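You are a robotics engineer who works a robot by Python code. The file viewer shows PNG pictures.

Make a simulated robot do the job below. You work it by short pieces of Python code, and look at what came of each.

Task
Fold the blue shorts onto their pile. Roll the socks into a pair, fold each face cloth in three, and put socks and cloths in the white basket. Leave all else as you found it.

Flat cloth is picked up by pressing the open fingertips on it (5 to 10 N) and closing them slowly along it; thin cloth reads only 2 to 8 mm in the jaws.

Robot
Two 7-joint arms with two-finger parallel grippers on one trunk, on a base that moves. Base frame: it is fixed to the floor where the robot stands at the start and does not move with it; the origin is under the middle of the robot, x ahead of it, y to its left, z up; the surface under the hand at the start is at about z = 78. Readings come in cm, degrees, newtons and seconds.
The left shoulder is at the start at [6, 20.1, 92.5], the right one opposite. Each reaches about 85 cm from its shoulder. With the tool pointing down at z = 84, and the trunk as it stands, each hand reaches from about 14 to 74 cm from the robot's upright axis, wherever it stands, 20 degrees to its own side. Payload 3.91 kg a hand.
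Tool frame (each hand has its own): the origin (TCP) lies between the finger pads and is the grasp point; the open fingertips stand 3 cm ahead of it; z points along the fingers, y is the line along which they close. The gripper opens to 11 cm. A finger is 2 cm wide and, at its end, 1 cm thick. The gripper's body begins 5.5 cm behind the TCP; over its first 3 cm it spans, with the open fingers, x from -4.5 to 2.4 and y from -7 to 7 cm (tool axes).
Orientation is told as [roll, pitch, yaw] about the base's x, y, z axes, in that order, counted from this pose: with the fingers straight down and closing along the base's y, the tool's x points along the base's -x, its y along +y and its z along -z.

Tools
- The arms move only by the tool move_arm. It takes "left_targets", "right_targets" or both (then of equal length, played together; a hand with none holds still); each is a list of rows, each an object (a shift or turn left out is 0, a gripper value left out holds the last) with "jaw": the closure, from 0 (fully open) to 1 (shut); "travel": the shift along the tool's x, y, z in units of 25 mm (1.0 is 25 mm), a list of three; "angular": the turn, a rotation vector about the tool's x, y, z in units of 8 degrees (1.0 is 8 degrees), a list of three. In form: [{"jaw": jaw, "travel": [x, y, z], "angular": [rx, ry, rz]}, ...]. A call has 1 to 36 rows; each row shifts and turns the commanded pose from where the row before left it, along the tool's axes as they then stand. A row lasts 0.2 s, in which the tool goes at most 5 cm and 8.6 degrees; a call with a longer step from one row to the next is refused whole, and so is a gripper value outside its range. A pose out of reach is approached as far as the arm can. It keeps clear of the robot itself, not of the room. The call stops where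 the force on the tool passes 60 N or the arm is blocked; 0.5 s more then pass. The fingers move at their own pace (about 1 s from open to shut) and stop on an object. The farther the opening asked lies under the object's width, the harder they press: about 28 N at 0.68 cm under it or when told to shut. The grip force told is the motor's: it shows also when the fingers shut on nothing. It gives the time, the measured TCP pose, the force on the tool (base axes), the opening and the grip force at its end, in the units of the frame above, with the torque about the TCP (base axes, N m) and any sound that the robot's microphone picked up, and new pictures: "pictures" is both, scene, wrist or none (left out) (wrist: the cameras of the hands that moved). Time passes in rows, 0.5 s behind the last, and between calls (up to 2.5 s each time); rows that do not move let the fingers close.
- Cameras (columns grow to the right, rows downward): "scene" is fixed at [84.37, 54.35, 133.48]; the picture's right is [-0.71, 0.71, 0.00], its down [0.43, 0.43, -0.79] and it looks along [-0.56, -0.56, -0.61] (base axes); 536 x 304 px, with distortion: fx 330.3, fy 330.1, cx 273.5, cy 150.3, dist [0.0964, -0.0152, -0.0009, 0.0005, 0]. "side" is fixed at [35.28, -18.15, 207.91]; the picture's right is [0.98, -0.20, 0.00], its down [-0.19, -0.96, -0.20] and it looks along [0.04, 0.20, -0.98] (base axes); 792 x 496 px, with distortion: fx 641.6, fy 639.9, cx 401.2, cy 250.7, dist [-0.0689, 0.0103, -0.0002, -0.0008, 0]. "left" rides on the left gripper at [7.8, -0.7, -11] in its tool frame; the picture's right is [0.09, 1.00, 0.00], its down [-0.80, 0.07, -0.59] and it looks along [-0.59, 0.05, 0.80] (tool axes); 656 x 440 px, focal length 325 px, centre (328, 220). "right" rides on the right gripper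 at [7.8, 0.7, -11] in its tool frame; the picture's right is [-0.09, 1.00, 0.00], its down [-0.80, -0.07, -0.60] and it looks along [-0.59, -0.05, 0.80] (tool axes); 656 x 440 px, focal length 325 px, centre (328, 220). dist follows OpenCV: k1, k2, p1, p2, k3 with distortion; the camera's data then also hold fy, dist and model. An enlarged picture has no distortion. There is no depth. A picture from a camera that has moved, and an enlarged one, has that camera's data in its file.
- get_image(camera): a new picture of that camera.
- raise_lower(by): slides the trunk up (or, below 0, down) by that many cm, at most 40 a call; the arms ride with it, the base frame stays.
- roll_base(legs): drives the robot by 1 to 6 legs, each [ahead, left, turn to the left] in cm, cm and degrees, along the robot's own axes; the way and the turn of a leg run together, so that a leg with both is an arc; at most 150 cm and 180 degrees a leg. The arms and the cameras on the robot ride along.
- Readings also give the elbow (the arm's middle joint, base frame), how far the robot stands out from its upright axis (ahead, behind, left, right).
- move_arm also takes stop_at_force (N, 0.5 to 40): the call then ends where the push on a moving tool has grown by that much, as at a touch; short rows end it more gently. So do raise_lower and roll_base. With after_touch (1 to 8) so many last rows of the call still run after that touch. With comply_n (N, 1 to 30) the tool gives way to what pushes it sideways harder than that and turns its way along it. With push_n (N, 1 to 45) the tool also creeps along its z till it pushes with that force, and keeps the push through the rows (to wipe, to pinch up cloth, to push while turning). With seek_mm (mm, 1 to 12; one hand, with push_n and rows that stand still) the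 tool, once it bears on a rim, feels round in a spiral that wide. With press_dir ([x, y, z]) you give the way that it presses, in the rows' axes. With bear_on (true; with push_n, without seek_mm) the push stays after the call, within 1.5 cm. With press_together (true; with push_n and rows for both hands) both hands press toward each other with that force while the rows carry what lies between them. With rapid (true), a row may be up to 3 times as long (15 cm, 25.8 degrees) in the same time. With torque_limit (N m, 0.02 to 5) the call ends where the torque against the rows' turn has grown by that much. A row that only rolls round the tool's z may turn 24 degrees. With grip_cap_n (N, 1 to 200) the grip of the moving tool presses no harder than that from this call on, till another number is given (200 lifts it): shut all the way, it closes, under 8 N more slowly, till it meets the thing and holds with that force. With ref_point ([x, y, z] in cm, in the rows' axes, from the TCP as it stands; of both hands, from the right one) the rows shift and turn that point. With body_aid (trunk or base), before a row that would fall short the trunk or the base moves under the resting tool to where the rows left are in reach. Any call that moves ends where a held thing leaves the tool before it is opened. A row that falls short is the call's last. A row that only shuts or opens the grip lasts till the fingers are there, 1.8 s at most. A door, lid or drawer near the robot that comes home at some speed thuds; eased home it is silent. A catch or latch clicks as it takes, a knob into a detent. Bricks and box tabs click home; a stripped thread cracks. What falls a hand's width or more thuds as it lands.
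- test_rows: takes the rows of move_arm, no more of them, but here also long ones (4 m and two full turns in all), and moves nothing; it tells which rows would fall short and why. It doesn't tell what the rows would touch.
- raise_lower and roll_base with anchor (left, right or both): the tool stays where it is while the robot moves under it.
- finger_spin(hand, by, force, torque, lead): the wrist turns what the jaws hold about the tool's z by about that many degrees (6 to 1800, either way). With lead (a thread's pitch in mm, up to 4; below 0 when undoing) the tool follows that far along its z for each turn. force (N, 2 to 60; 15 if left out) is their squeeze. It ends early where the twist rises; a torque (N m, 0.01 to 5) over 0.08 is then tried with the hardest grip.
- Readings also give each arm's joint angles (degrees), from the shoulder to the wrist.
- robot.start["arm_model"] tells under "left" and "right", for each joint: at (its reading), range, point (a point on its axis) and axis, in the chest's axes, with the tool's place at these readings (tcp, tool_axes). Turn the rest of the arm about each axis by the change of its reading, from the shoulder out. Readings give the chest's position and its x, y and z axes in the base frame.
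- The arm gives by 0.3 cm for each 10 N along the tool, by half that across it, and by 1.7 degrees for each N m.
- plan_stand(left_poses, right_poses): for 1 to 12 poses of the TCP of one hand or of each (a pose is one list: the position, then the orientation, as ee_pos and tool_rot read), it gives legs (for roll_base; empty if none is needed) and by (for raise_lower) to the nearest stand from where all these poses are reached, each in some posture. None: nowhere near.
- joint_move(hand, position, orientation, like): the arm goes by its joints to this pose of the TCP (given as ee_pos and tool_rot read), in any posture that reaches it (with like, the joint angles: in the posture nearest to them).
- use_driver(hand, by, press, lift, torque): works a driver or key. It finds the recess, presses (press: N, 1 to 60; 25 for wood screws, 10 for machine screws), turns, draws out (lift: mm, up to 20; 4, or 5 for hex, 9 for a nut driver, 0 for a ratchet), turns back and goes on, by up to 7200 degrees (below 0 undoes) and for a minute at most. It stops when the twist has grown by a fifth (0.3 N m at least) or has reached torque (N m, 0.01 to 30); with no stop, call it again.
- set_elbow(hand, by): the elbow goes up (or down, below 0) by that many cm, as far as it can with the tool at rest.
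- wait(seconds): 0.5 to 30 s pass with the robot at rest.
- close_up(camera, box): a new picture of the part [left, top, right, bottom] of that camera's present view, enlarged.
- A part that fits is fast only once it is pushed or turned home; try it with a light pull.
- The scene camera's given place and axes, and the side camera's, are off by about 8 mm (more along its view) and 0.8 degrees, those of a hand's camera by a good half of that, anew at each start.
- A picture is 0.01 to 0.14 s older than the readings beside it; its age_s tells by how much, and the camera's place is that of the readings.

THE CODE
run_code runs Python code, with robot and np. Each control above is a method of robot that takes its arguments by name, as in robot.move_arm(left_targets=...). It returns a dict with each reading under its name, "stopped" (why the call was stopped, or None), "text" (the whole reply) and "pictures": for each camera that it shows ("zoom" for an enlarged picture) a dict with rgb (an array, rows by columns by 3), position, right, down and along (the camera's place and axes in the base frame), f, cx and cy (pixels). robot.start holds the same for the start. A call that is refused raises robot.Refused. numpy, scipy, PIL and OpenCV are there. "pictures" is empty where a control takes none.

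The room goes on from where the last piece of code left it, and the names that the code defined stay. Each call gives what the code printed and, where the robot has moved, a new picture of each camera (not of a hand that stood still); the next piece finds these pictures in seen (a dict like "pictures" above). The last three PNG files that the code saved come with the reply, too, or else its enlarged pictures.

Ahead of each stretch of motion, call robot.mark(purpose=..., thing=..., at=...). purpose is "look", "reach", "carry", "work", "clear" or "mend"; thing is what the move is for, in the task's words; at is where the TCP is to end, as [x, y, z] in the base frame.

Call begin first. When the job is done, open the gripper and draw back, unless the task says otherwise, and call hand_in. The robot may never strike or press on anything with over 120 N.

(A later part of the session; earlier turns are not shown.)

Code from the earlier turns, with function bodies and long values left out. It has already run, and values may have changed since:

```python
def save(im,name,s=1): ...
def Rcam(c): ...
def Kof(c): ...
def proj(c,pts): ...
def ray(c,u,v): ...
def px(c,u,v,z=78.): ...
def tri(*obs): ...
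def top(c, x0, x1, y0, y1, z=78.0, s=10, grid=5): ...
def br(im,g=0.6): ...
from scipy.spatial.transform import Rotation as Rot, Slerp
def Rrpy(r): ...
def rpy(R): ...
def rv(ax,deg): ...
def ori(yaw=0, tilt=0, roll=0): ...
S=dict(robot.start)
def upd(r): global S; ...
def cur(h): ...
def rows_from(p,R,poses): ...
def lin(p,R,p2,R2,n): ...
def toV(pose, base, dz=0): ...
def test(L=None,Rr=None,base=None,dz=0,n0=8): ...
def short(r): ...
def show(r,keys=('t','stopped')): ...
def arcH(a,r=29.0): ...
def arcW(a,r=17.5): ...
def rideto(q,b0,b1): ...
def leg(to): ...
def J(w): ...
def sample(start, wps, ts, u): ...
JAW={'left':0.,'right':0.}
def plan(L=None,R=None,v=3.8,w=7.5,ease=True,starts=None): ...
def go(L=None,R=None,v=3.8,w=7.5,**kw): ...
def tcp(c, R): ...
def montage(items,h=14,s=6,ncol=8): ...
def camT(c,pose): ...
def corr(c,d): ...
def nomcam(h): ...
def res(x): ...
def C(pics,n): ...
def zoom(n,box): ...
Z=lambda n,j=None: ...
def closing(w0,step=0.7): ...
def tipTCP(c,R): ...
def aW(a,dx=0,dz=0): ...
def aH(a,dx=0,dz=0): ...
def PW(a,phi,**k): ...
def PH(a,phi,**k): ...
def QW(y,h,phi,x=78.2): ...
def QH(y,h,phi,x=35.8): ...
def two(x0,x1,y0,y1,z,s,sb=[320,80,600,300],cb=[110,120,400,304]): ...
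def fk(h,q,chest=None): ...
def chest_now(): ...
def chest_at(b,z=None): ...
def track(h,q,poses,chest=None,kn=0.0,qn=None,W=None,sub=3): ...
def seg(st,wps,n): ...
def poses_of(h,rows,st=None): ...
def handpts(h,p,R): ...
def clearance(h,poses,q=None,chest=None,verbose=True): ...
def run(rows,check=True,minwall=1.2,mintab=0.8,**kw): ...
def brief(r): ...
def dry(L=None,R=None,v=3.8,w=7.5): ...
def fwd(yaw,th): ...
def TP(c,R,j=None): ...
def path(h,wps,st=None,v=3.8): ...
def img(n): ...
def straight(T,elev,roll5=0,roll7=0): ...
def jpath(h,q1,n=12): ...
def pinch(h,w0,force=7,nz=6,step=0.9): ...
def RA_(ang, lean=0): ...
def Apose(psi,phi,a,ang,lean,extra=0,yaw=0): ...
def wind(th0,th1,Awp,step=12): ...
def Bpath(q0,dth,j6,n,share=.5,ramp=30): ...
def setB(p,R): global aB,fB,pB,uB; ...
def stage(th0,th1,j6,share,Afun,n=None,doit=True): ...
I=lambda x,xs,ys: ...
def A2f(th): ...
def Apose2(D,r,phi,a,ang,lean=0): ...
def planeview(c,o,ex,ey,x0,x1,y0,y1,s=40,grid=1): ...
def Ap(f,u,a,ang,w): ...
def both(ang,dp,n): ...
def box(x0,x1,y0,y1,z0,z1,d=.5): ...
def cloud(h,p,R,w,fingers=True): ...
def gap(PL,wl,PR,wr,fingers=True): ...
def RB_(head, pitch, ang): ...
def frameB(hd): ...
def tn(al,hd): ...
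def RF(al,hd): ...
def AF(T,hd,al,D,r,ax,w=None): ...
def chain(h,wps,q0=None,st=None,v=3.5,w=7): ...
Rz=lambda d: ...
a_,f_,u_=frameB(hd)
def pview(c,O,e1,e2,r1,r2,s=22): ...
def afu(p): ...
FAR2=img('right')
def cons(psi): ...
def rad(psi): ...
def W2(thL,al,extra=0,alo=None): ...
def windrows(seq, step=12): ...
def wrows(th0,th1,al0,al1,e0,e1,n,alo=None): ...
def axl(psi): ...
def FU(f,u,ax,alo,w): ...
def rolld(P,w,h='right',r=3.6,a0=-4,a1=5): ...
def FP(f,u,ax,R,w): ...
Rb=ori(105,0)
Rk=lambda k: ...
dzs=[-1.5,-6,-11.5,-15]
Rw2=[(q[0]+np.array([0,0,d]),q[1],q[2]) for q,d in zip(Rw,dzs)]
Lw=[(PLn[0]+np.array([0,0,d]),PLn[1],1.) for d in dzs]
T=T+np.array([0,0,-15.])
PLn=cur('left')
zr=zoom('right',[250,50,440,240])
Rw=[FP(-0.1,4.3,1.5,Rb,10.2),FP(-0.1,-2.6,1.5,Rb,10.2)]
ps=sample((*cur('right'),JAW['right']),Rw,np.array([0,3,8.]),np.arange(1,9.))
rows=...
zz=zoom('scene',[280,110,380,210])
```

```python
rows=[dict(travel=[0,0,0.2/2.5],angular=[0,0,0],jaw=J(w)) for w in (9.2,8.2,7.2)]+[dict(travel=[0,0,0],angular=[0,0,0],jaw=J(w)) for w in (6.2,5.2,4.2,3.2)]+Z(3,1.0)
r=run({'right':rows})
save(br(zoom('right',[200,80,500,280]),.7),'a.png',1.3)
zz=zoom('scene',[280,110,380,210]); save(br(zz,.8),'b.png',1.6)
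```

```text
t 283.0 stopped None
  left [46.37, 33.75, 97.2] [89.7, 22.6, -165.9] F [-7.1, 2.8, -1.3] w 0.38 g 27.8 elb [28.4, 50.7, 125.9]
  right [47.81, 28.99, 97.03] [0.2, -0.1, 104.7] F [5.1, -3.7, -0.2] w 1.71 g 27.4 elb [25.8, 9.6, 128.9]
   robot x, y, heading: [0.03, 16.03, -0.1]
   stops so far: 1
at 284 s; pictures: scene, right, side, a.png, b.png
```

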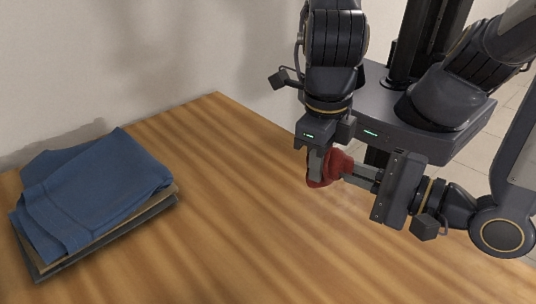

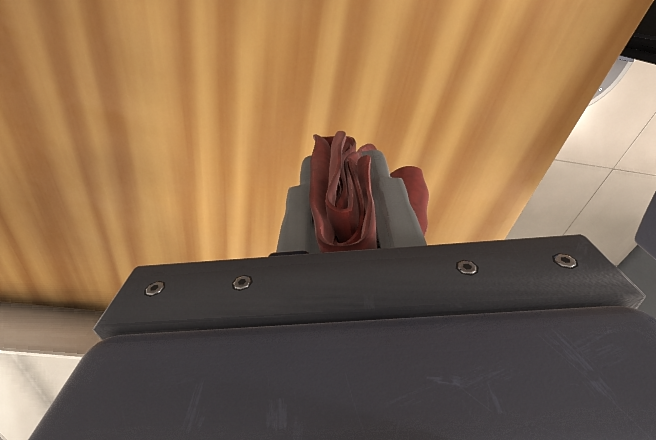

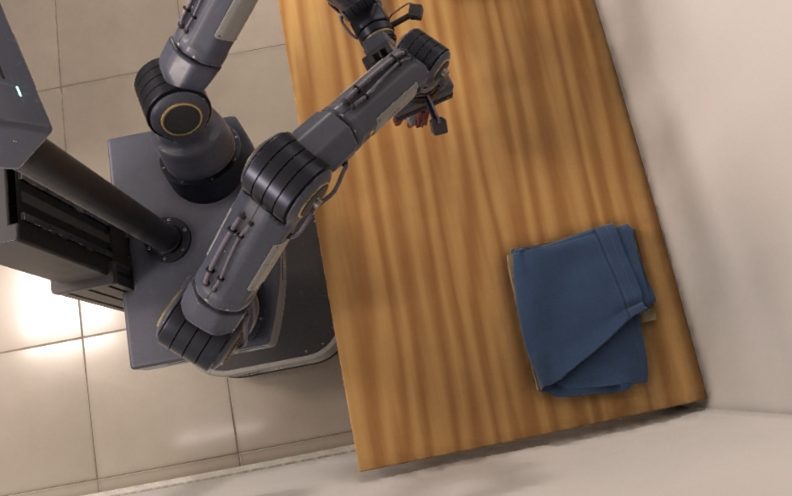

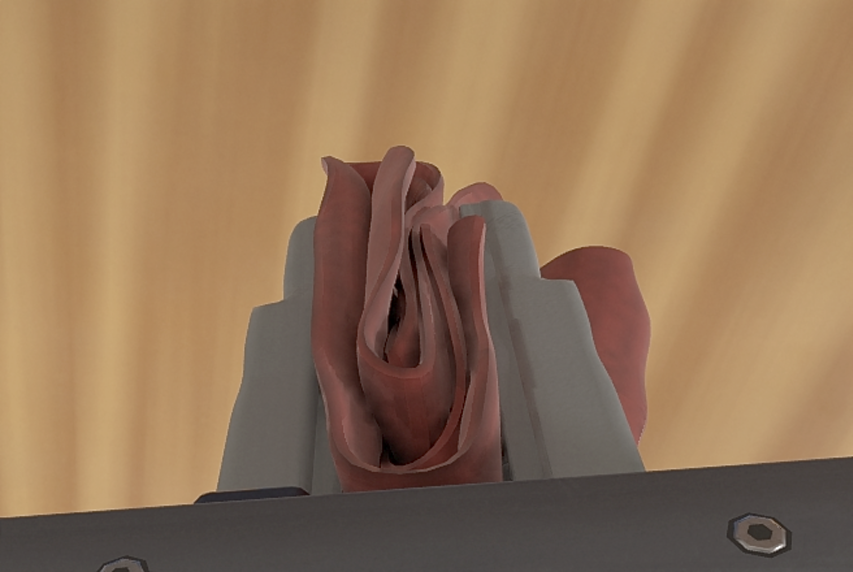

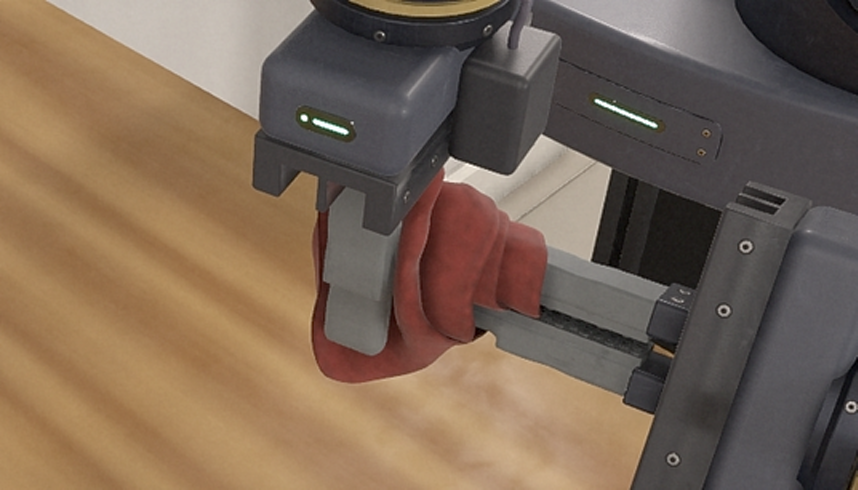

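```python
r=run({'left':Z(1,J(1.25))})
pL_,RL_=cur('left')
robot.mark(purpose='clear',thing='socks',at=[float(x) for x in pL_-6.5*a_])
rows=[dict(travel=[0,0,-d/2.5],angular=[0,0,0],jaw=J(1.25)) for d in (.4,.7,.8,.9,1.,1.2,1.2,.6)]
r=run({'left':rows})
save(br(zoom('left',[190,30,470,280]),.6),'a.png',1.2)
zz=zoom('scene',[280,110,400,220]); save(br(zz,.8),'b.png',1.6)
```

```text
t 286.6 stopped None
  left [46.34, 33.76, 97.18] [89.6, 22.6, -165.8] F [-7.7, 2.8, -2.6] w 1.23 g 0.0 elb [28.4, 50.7, 125.9]
  right [47.86, 29.02, 97.13] [0.0, -0.1, 104.7] F [6.0, -3.3, 1.2] w 1.5 g 28.1 elb [25.7, 9.6, 129.0]
   robot x, y, heading: [0.03, 16.03, -0.1]
   stops so far: 1
t 288.9 stopped None
  left [44.82, 40.19, 97.27] [89.7, 22.6, -165.4] F [-1.5, -0.5, -1.5] w 1.29 g 0.1 elb [27.3, 52.9, 125.5]
  right [47.62, 29.2, 96.98] [0.1, -0.1, 104.9] F [-0.3, -0.3, 0.0] w 1.36 g 24.3 elb [25.7, 9.7, 129.0]
   robot x, y, heading: [0.03, 16.03, -0.1]
   stops so far: 1
at 289 s; pictures: scene, right, left, side, a.png, b.png
```

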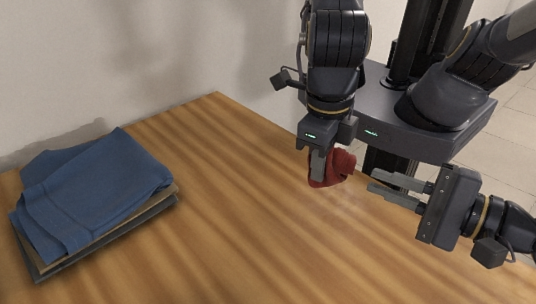

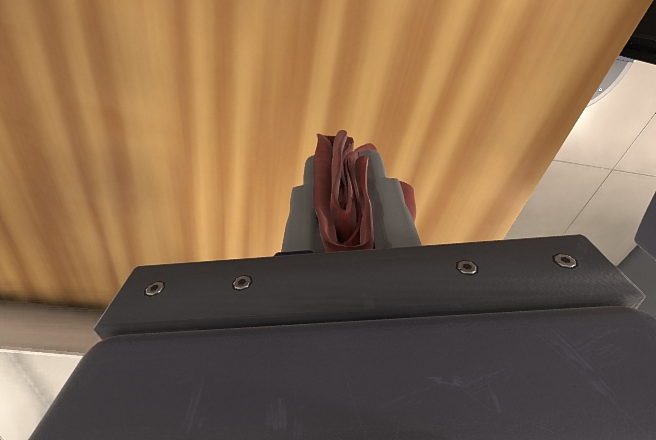

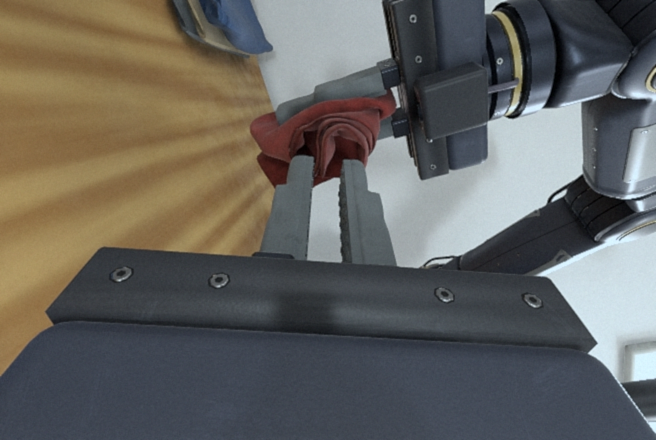

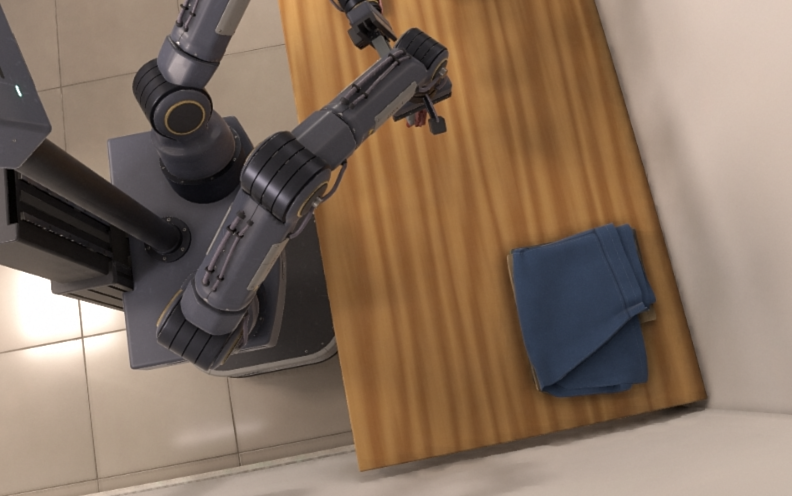

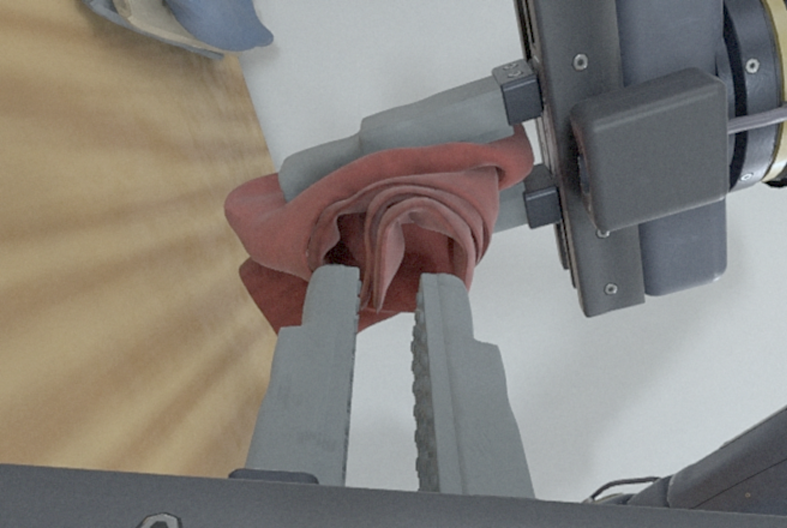

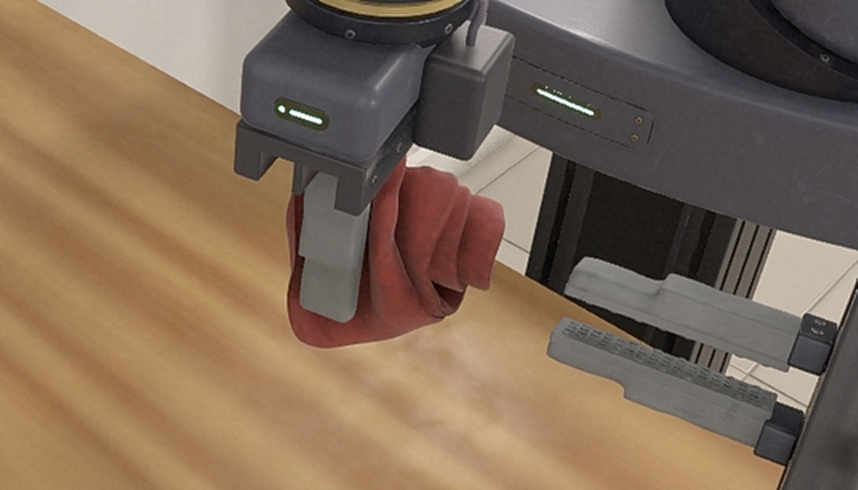

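```python
print(S['left_joint angles'],S['right_joint angles'], S.get('chest position'))
DY=39
Lw=[TP([43,42,100],Slerp([0,1],Rot.from_matrix([cur('left')[1],ori(0,12)]))(.35).as_matrix(),J(3)),TP([42,75-DY+2,100],ori(0,12),J(6))]
Rw=[TP([54,21,93],fwd(98,14),1.),TP([66,52-DY,88],fwd(90,35),1.)]
dry(Lw,Rw,v=3.5)
rows=plan(Lw,Rw,3.5); print([round(gap(a,4,b,2),1) for a,b in zip(poses_of('left',rows['left']),poses_of('right',rows['right']))])
o=track('left',S['left_joint angles'],poses_of('left',rows['left'])); print([np.round(q[0][4:]).astype(int).tolist() for q in o[::3]+[o[-1]]])
```

```text
[22.2, 43.7, -19.8, 99.7, 69.9, 96.5, 93.0] [-46.4, 59.2, -12.0, 65.7, -5.5, 68.5, -63.3] [-0.09, 16.21, 105.52]
25 rows left hand would fall short: row 22, 23, 24, 25 (row 22: joint 5, 7 at its end (1 is at the shoulder); short by 0.3 cm and 3.0 degrees; another posture of the arm reaches the last pose; with body_aid the robot looks for a place from which the rows are in reach)
  left wall 66.4 table 11.4 err 2.7 jointroom 0 q [119. -17. 118. 112. 164. -49. 172.] elb [ 10.5  39.  138.9]
  right wall 35.1 table 12.9 err 0.0 jointroom 48 q [-38.  61. -31.  80. -16.  18. -55.] elb [ 29.1   7.5 127.1]
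[4.8, 6.4, 8.0, 9.8, 11.5, 13.1, 14.5, 15.8, 16.8, 17.7, 18.4, 19.1, 19.7, 20.2, 20.6, 21.0, 20.6, 20.3, 19.3, 18.4, 17.5, 16.8, 16.1, 15.5, 15.3]
[[71, 96, 95], [80, 92, 105], [89, 84, 117], [100, 68, 131], [114, 42, 145], [138, 12, 150], [164, -10, 153], [164, -32, 172], [164, -49, 172], [164, -49, 172]]
at 289 s; pictures: scene, side
```

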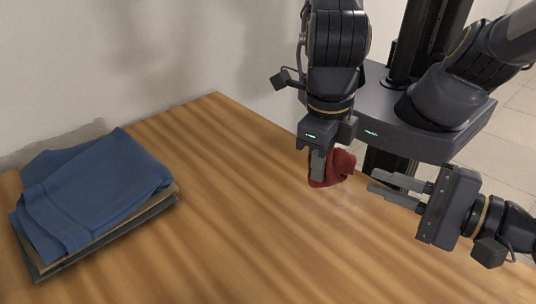

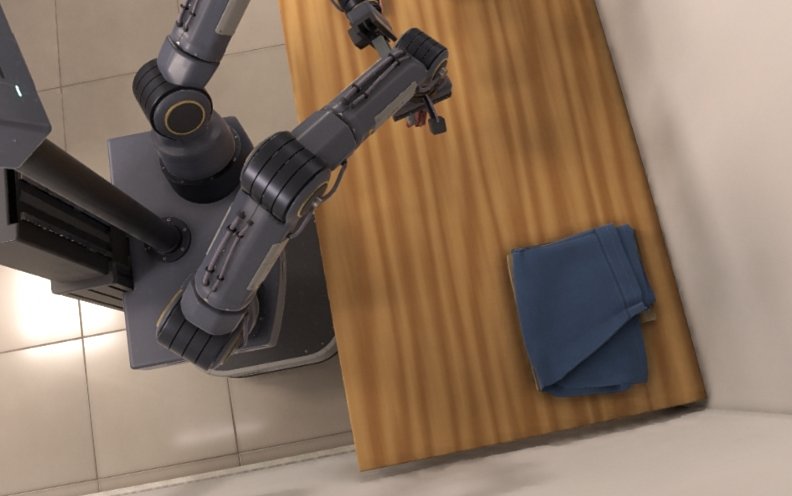

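```python
Lw=[TP([44,41,99],RB_(-72,25,-15),J(3)),TP([42.5,42,99.5],RB_(-66,55,42),J(5)),TP([42,38,100],ori(0,10),J(6))]
Rw=[TP([52,23,93.5],fwd(100,10),1.),TP([59,17.5,91.5],fwd(95,22),1.),TP([66,52-DY,88],fwd(90,35),1.)]
dry(Lw,Rw,v=3.5,w=8)
rows=plan(Lw,Rw,3.5,8); print(min([round(gap(a,4,b,2),1) for a,b in zip(poses_of('left',rows['left']),poses_of('right',rows['right']))]))
o=track('left',S['left_joint angles'],poses_of('left',rows['left'])); print([np.round(q[0][4:]).astype(int).tolist() for q in o[::3]+[o[-1]]])
robot.mark(purpose='carry',thing='socks',at=[64.3,52.,90.5])
r=run(rows)
r=upd(robot.roll_base(legs=[leg([0,55,0])])); brief(r)
```

```text
26 rows every row is in reach
  left wall 66.4 table 11.5 err 0.0 jointroom 19 q [-18.  10. -12. 111. -24.  53.  18.] elb [ 11.4  45.8 137.5]
  right wall 35.5 table 12.9 err 0.0 jointroom 47 q [-38.  61. -31.  80. -16.  18. -55.] elb [ 29.1   7.5 127.1]
4.6
[[69, 96, 91], [61, 91, 75], [56, 82, 59], [46, 74, 48], [35, 65, 39], [22, 57, 31], [8, 57, 25], [-6, 55, 21], [-21, 53, 19], [-24, 53, 18]]
t 294.5 stopped None
  left [41.47, 38.0, 102.93] [-0.3, -10.0, 0.0] F [0.4, 0.1, -0.2] w 5.98 g 0.1 elb [11.0, 46.2, 137.3]
  right [64.22, 12.99, 90.41] [-35.0, -0.2, 89.9] F [-0.2, -0.3, -0.5] w 1.36 g 23.6 elb [28.9, 7.3, 127.2]
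   robot x, y, heading: [0.03, 16.03, -0.1]
   stops so far: 1
t 297.4 stopped None
  left [41.3, 77.15, 102.93] [-0.2, -9.9, 0.3] F [0.4, 0.2, -0.1] w 5.98 g 0.1 elb [10.9, 85.1, 137.3]
  right [64.1, 52.23, 90.42] [-35.0, -0.1, 90.1] F [-0.3, -0.4, -0.2] w 1.36 g 24.1 elb [28.8, 46.4, 127.2]
   robot x, y, heading: [-0.62, 54.97, 0.5]
   stops so far: 1
at 298 s; pictures: scene, right, left, side
```

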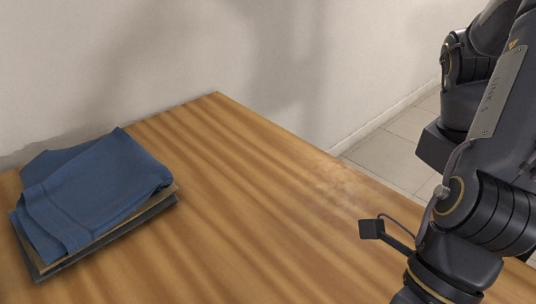

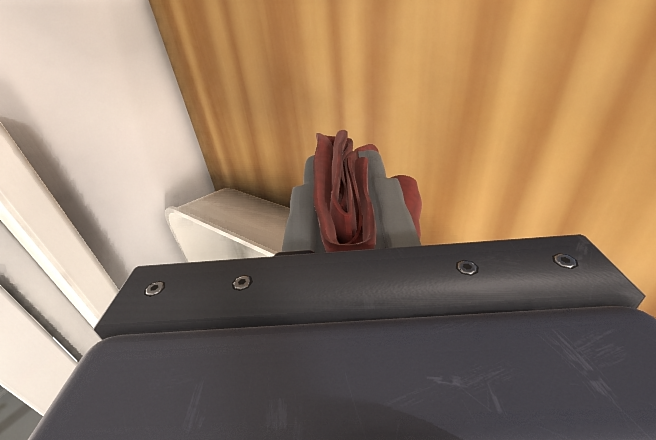

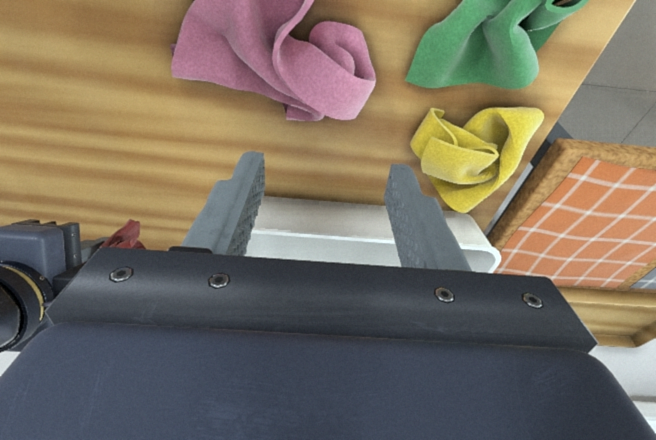

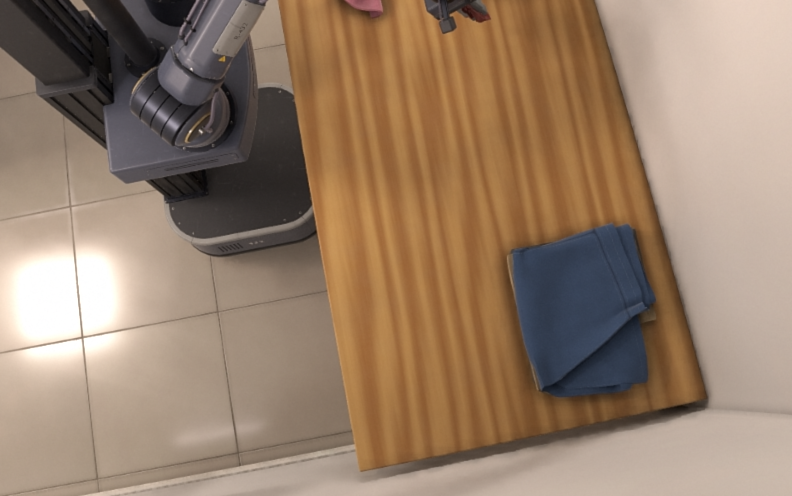

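```python
LC0=img('left')
Rs_=fwd(90,35)
robot.mark(purpose='carry',thing='socks',at=[63.3,52.,82.5])
r=go(R=[TP([67,52,84],Rs_,1.),TP([66.3,52,81.6],Rs_,1.)],v=2.5)
r=go(R=[TP([65.0,52,79.6],Rs_,1.)],v=.5,stop_at_force=1.5)
p,R=cur('right'); print(p+3*R[:,2])
save(br(zoom('right',[200,80,500,280]),.7),'a.png',1.3)
save(br(zoom('side',[420,0,540,70]),.7),'b.png',1.0)
save(br(zoom('left',[0,170,240,330]),.7),'c.png',1.0)
```

```text
t 299.7 stopped None
  left [41.29, 77.1, 102.94] [-0.2, -9.9, 0.2] F [0.6, 0.2, -0.3] w 5.98 g 0.0 elb [10.9, 85.1, 137.3]
  right [64.52, 51.95, 84.03] [-34.7, -0.1, 90.2] F [-0.2, -0.5, -0.3] w 1.36 g 24.1 elb [31.2, 47.9, 123.3]
   robot x, y, heading: [-0.62, 54.96, 0.4]
   stops so far: 1
t 301.4 stopped None
  left [41.3, 77.11, 102.94] [-0.2, -9.9, 0.2] F [0.6, 0.2, -0.1] w 5.98 g 0.0 elb [10.9, 85.1, 137.3]
  right [63.29, 51.99, 82.09] [-35.2, 0.1, 89.7] F [-0.2, -0.4, -0.2] w 1.36 g 24.1 elb [30.9, 49.5, 122.5]
   robot x, y, heading: [-0.62, 54.96, 0.4]
   stops so far: 1
[65.01925084 51.97666696 79.63856904]
at 302 s; pictures: scene, right, side, a.png, b.png, c.png
```

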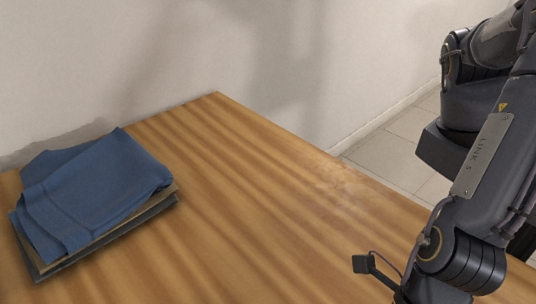

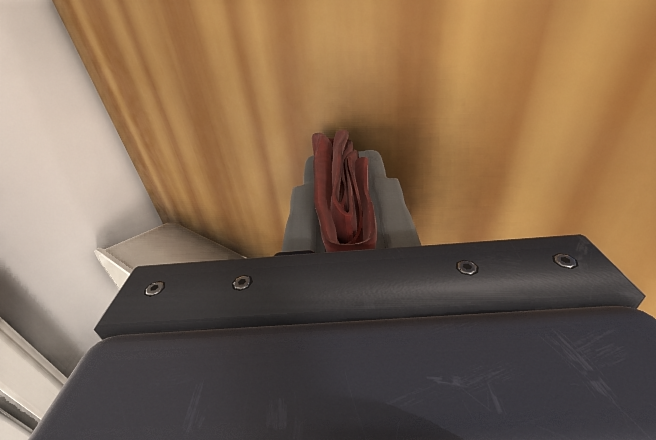

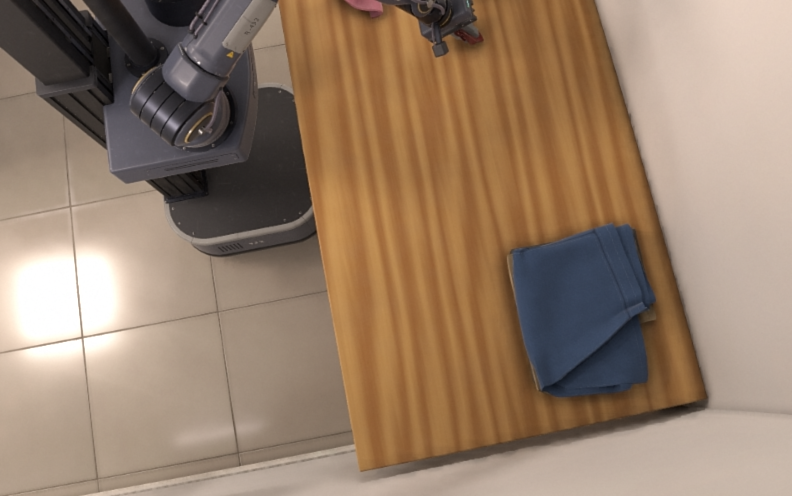

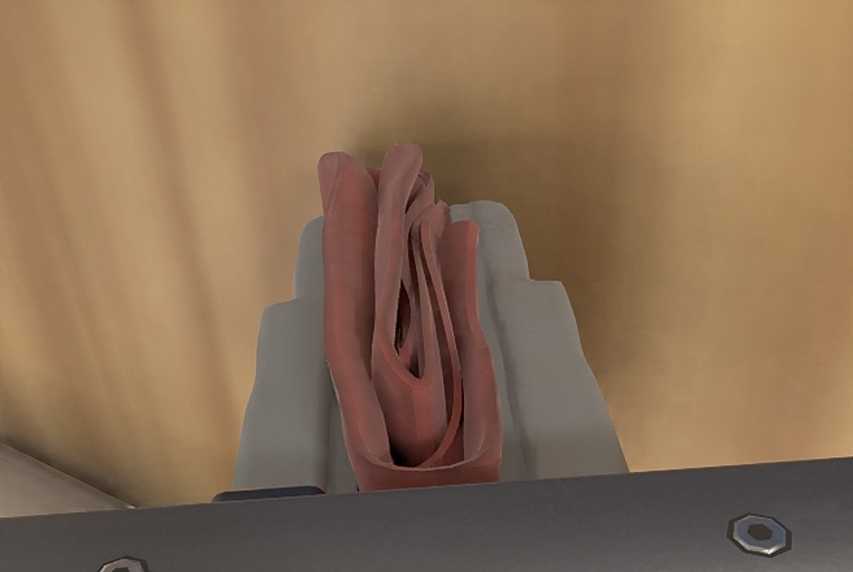

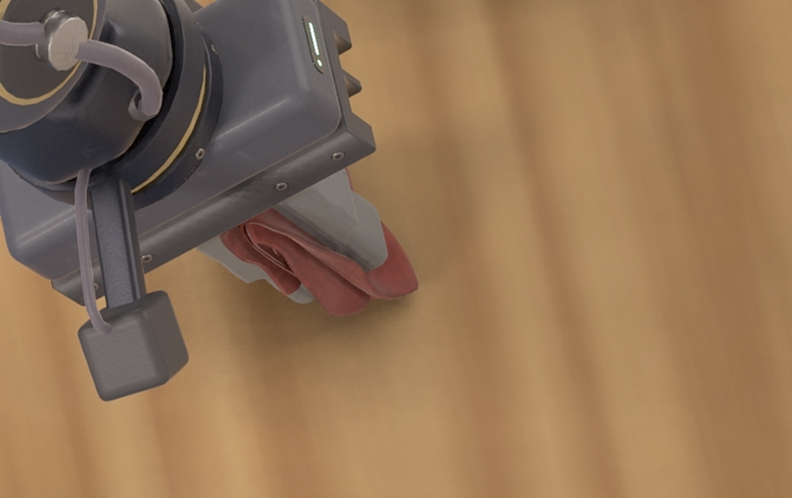

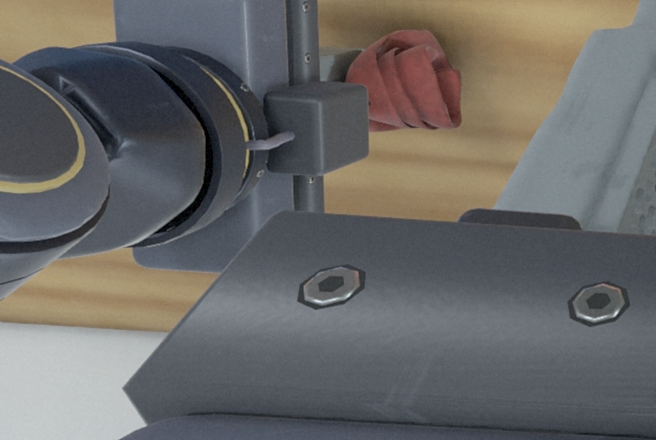

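```python
t0=p+3*R[:,2]
ws=[2.4,3.5,4.6,5.7,6.8,7.8,8.2]
ps=[TP(t0+np.array([-0.22*(i+1),0,max(0,(w-1.4)/2*.574-0.35)]),Rs_,J(w)) for i,w in enumerate(ws)]
ps+=[TP(t0+np.array([-2.4,0,1.9]),Rs_,J(8.2)),TP(t0+np.array([-3.8,0,2.6]),Rs_,J(8.2))]
robot.mark(purpose='clear',thing='socks',at=[float(x) for x in ps[-1][0]])
r=run({'right':rows_from(*cur('right'),ps)})
save(br(zoom('right',[180,60,520,290]),.7),'a.png',1.3)
save(br(zoom('side',[420,0,540,70]),.7),'b.png',1.0)
```

```text
t 303.9 stopped None
  left [41.3, 77.11, 102.93] [-0.2, -9.9, 0.2] F [0.6, 0.2, -0.3] w 5.98 g 0.1 elb [10.9, 85.1, 137.3]
  right [59.54, 51.97, 84.7] [-35.2, 0.0, 90.2] F [0.1, -0.5, -0.5] w 8.22 g 0.1 elb [28.0, 50.0, 125.8]
   robot x, y, heading: [-0.63, 54.96, 0.4]
   stops so far: 1
at 304 s; pictures: scene, right, side, a.png, b.png
```

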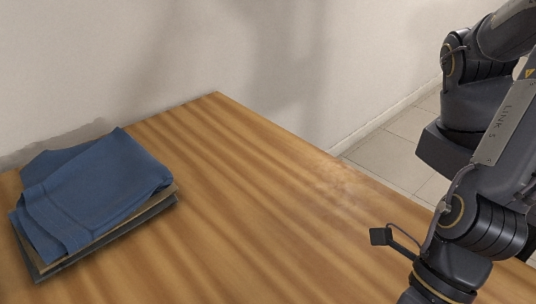

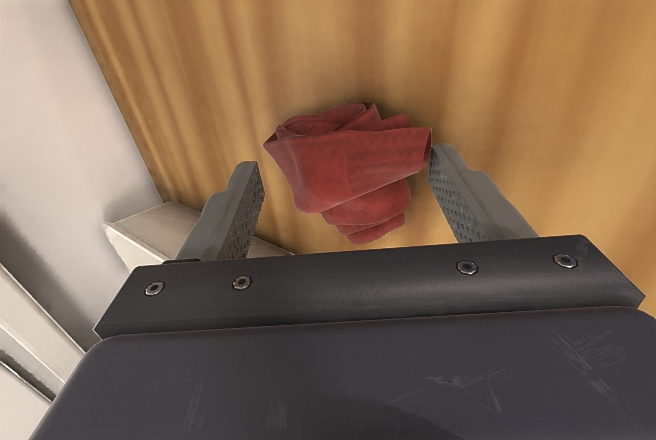

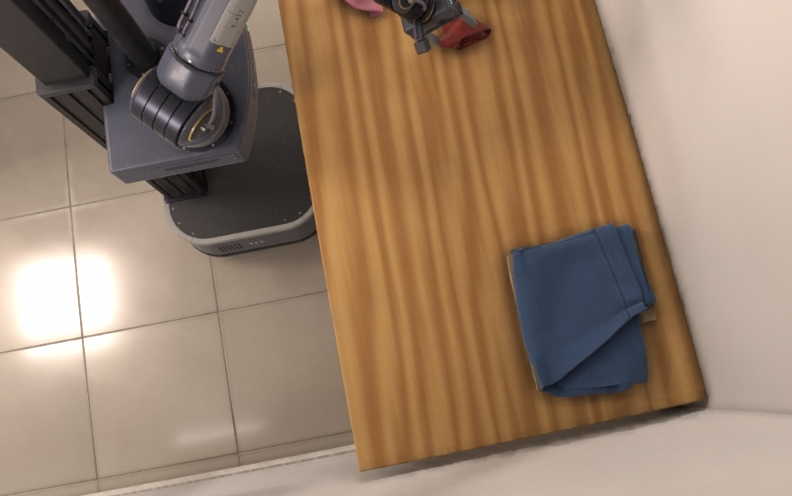

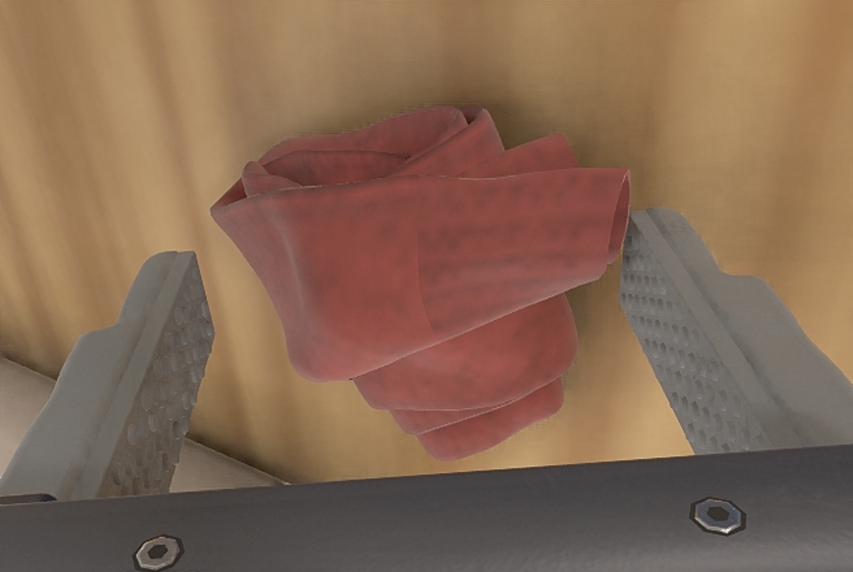

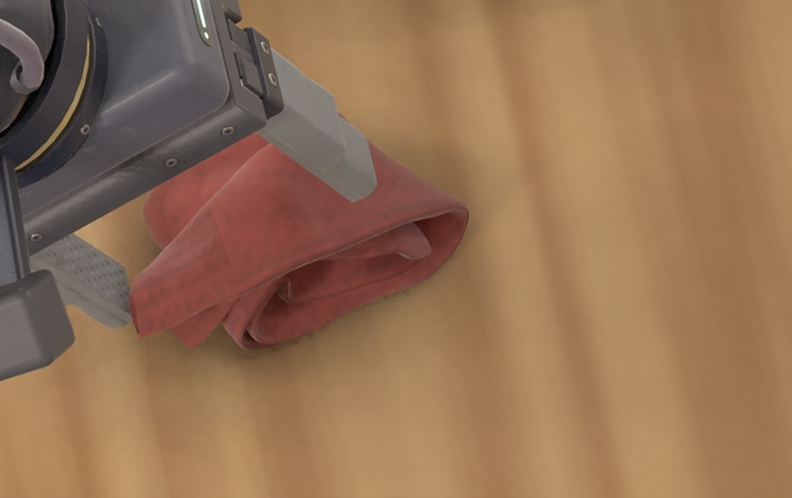

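```python
LC1=img('left')
zp=zoom('left',[160,0,390,135]); save(br(zp,.8),'a.png',1.6)
save(top(LC1,28,68,55,105,79.5,20),'b.png')
sp=zoom('side',[330,0,400,40]); save(br(sp,.8),'c.png',1.0)
```

```text
at 304 s; pictures: a.png, b.png, c.png
```

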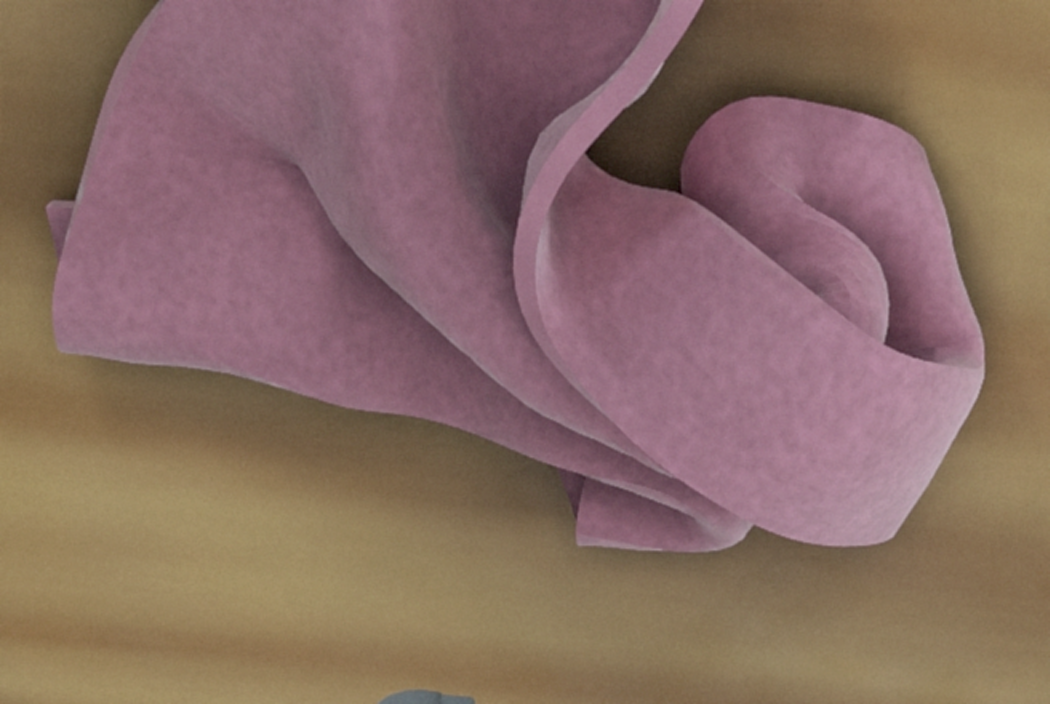

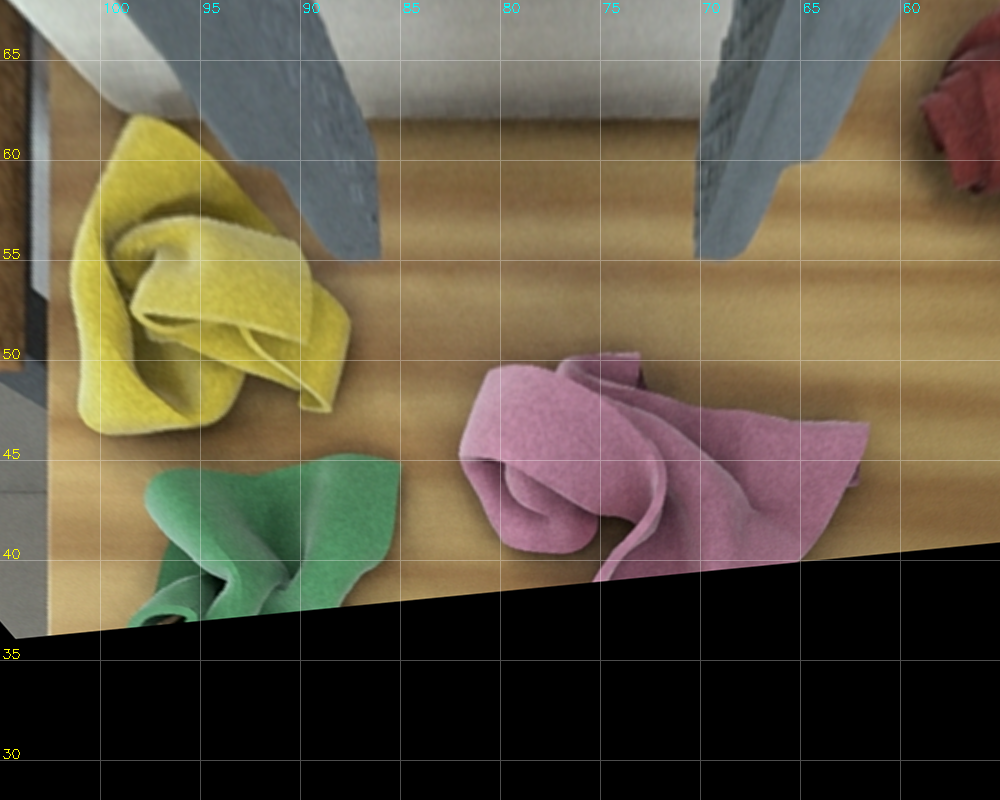

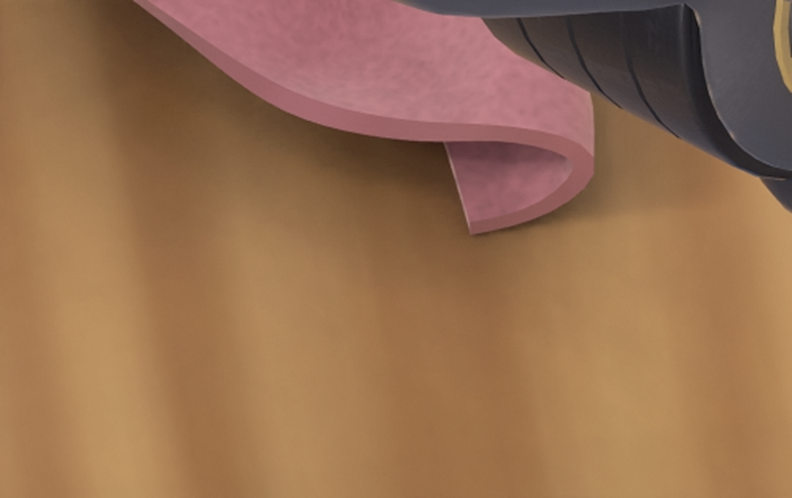

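```python
im=FAR2['rgb'][40:190,490:656]; save(br(dict(rgb=im),.8),'a.png',6)
save(top(FAR2,26,60,58,102,80,20),'b.png')
```

```text
at 304 s; pictures: a.png, b.png
```

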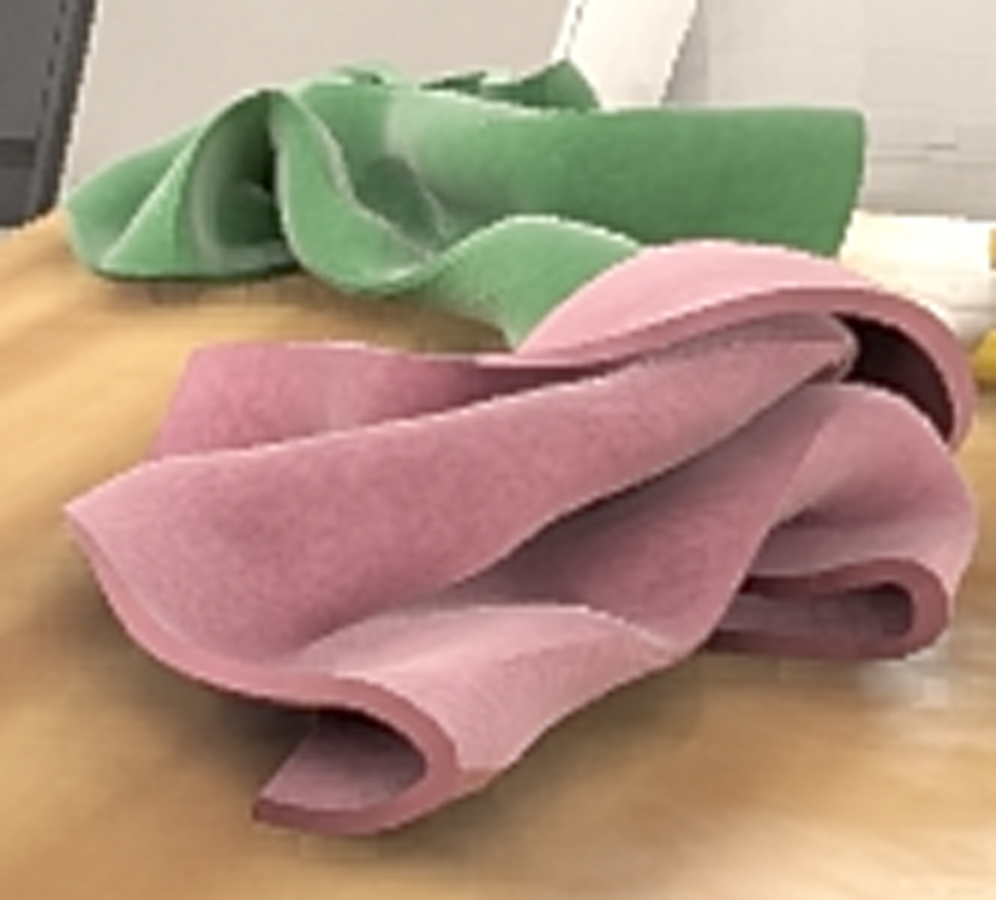

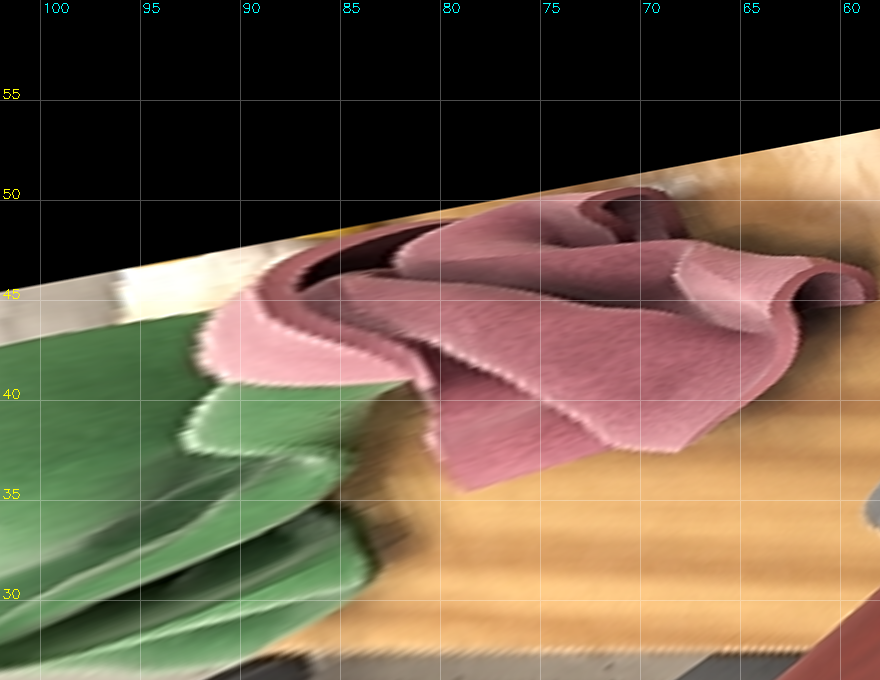

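```python
Rw=[TP([58.5,52,86.5],fwd(90,30),J(8)),TP([51,54,88.5],fwd(90,15)@rv([0,1,0],0),J(6)),TP([44,59,87],ori(90,22),J(4.5))]
Lw=[TP([40,77,98.5],ori(0,8),J(6)),TP([37.5,77,95.5],ori(0,6),J(5.5)),TP([36,77,92],ori(0,5),J(5))]
dry(Lw,Rw,v=3.3)
rows=plan(Lw,Rw,3.3); print(min([round(gap(a,6,b,6),1) for a,b in zip(poses_of('left',rows['left']),poses_of('right',rows['right']))]))
robot.mark(purpose='reach',thing='pink face cloth',at=[float(x) for x in Rw[-1][0]])
r=run(rows)
cl=img('left'); cr=img('right')
save(top(cl,28,56,57,87,80,30),'a.png'); save(br(zoom('right',[150,0,520,260]),.8),'b.png',1.5)
```

```text
9 rows every row is in reach
  left wall 99.0 table 22.3 err 0.0 jointroom 27 q [-14.  13. -12. 125. -27.  41.  22.] elb [ 12.9  84.7 137.1]
  right wall 64.5 table 9.0 err 0.0 jointroom 51 q [-22.  46.  -1. 101.   4.  33. -71.] elb [ 27.8  35.4 130.9]
11.0
t 306.3 stopped None
  left [35.74, 76.95, 95.0] [0.0, -5.0, 0.2] F [0.3, 0.0, 0.1] w 4.9 g 0.0 elb [12.6, 84.8, 137.1]
  right [43.99, 57.87, 89.8] [-0.1, -22.0, 90.0] F [0.3, -0.4, -0.1] w 4.65 g 0.1 elb [27.6, 35.41, 131.1]
   robot x, y, heading: [-0.63, 54.96, 0.4]
   stops so far: 1
at 306 s; pictures: scene, right, left, side, a.png, b.png
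```

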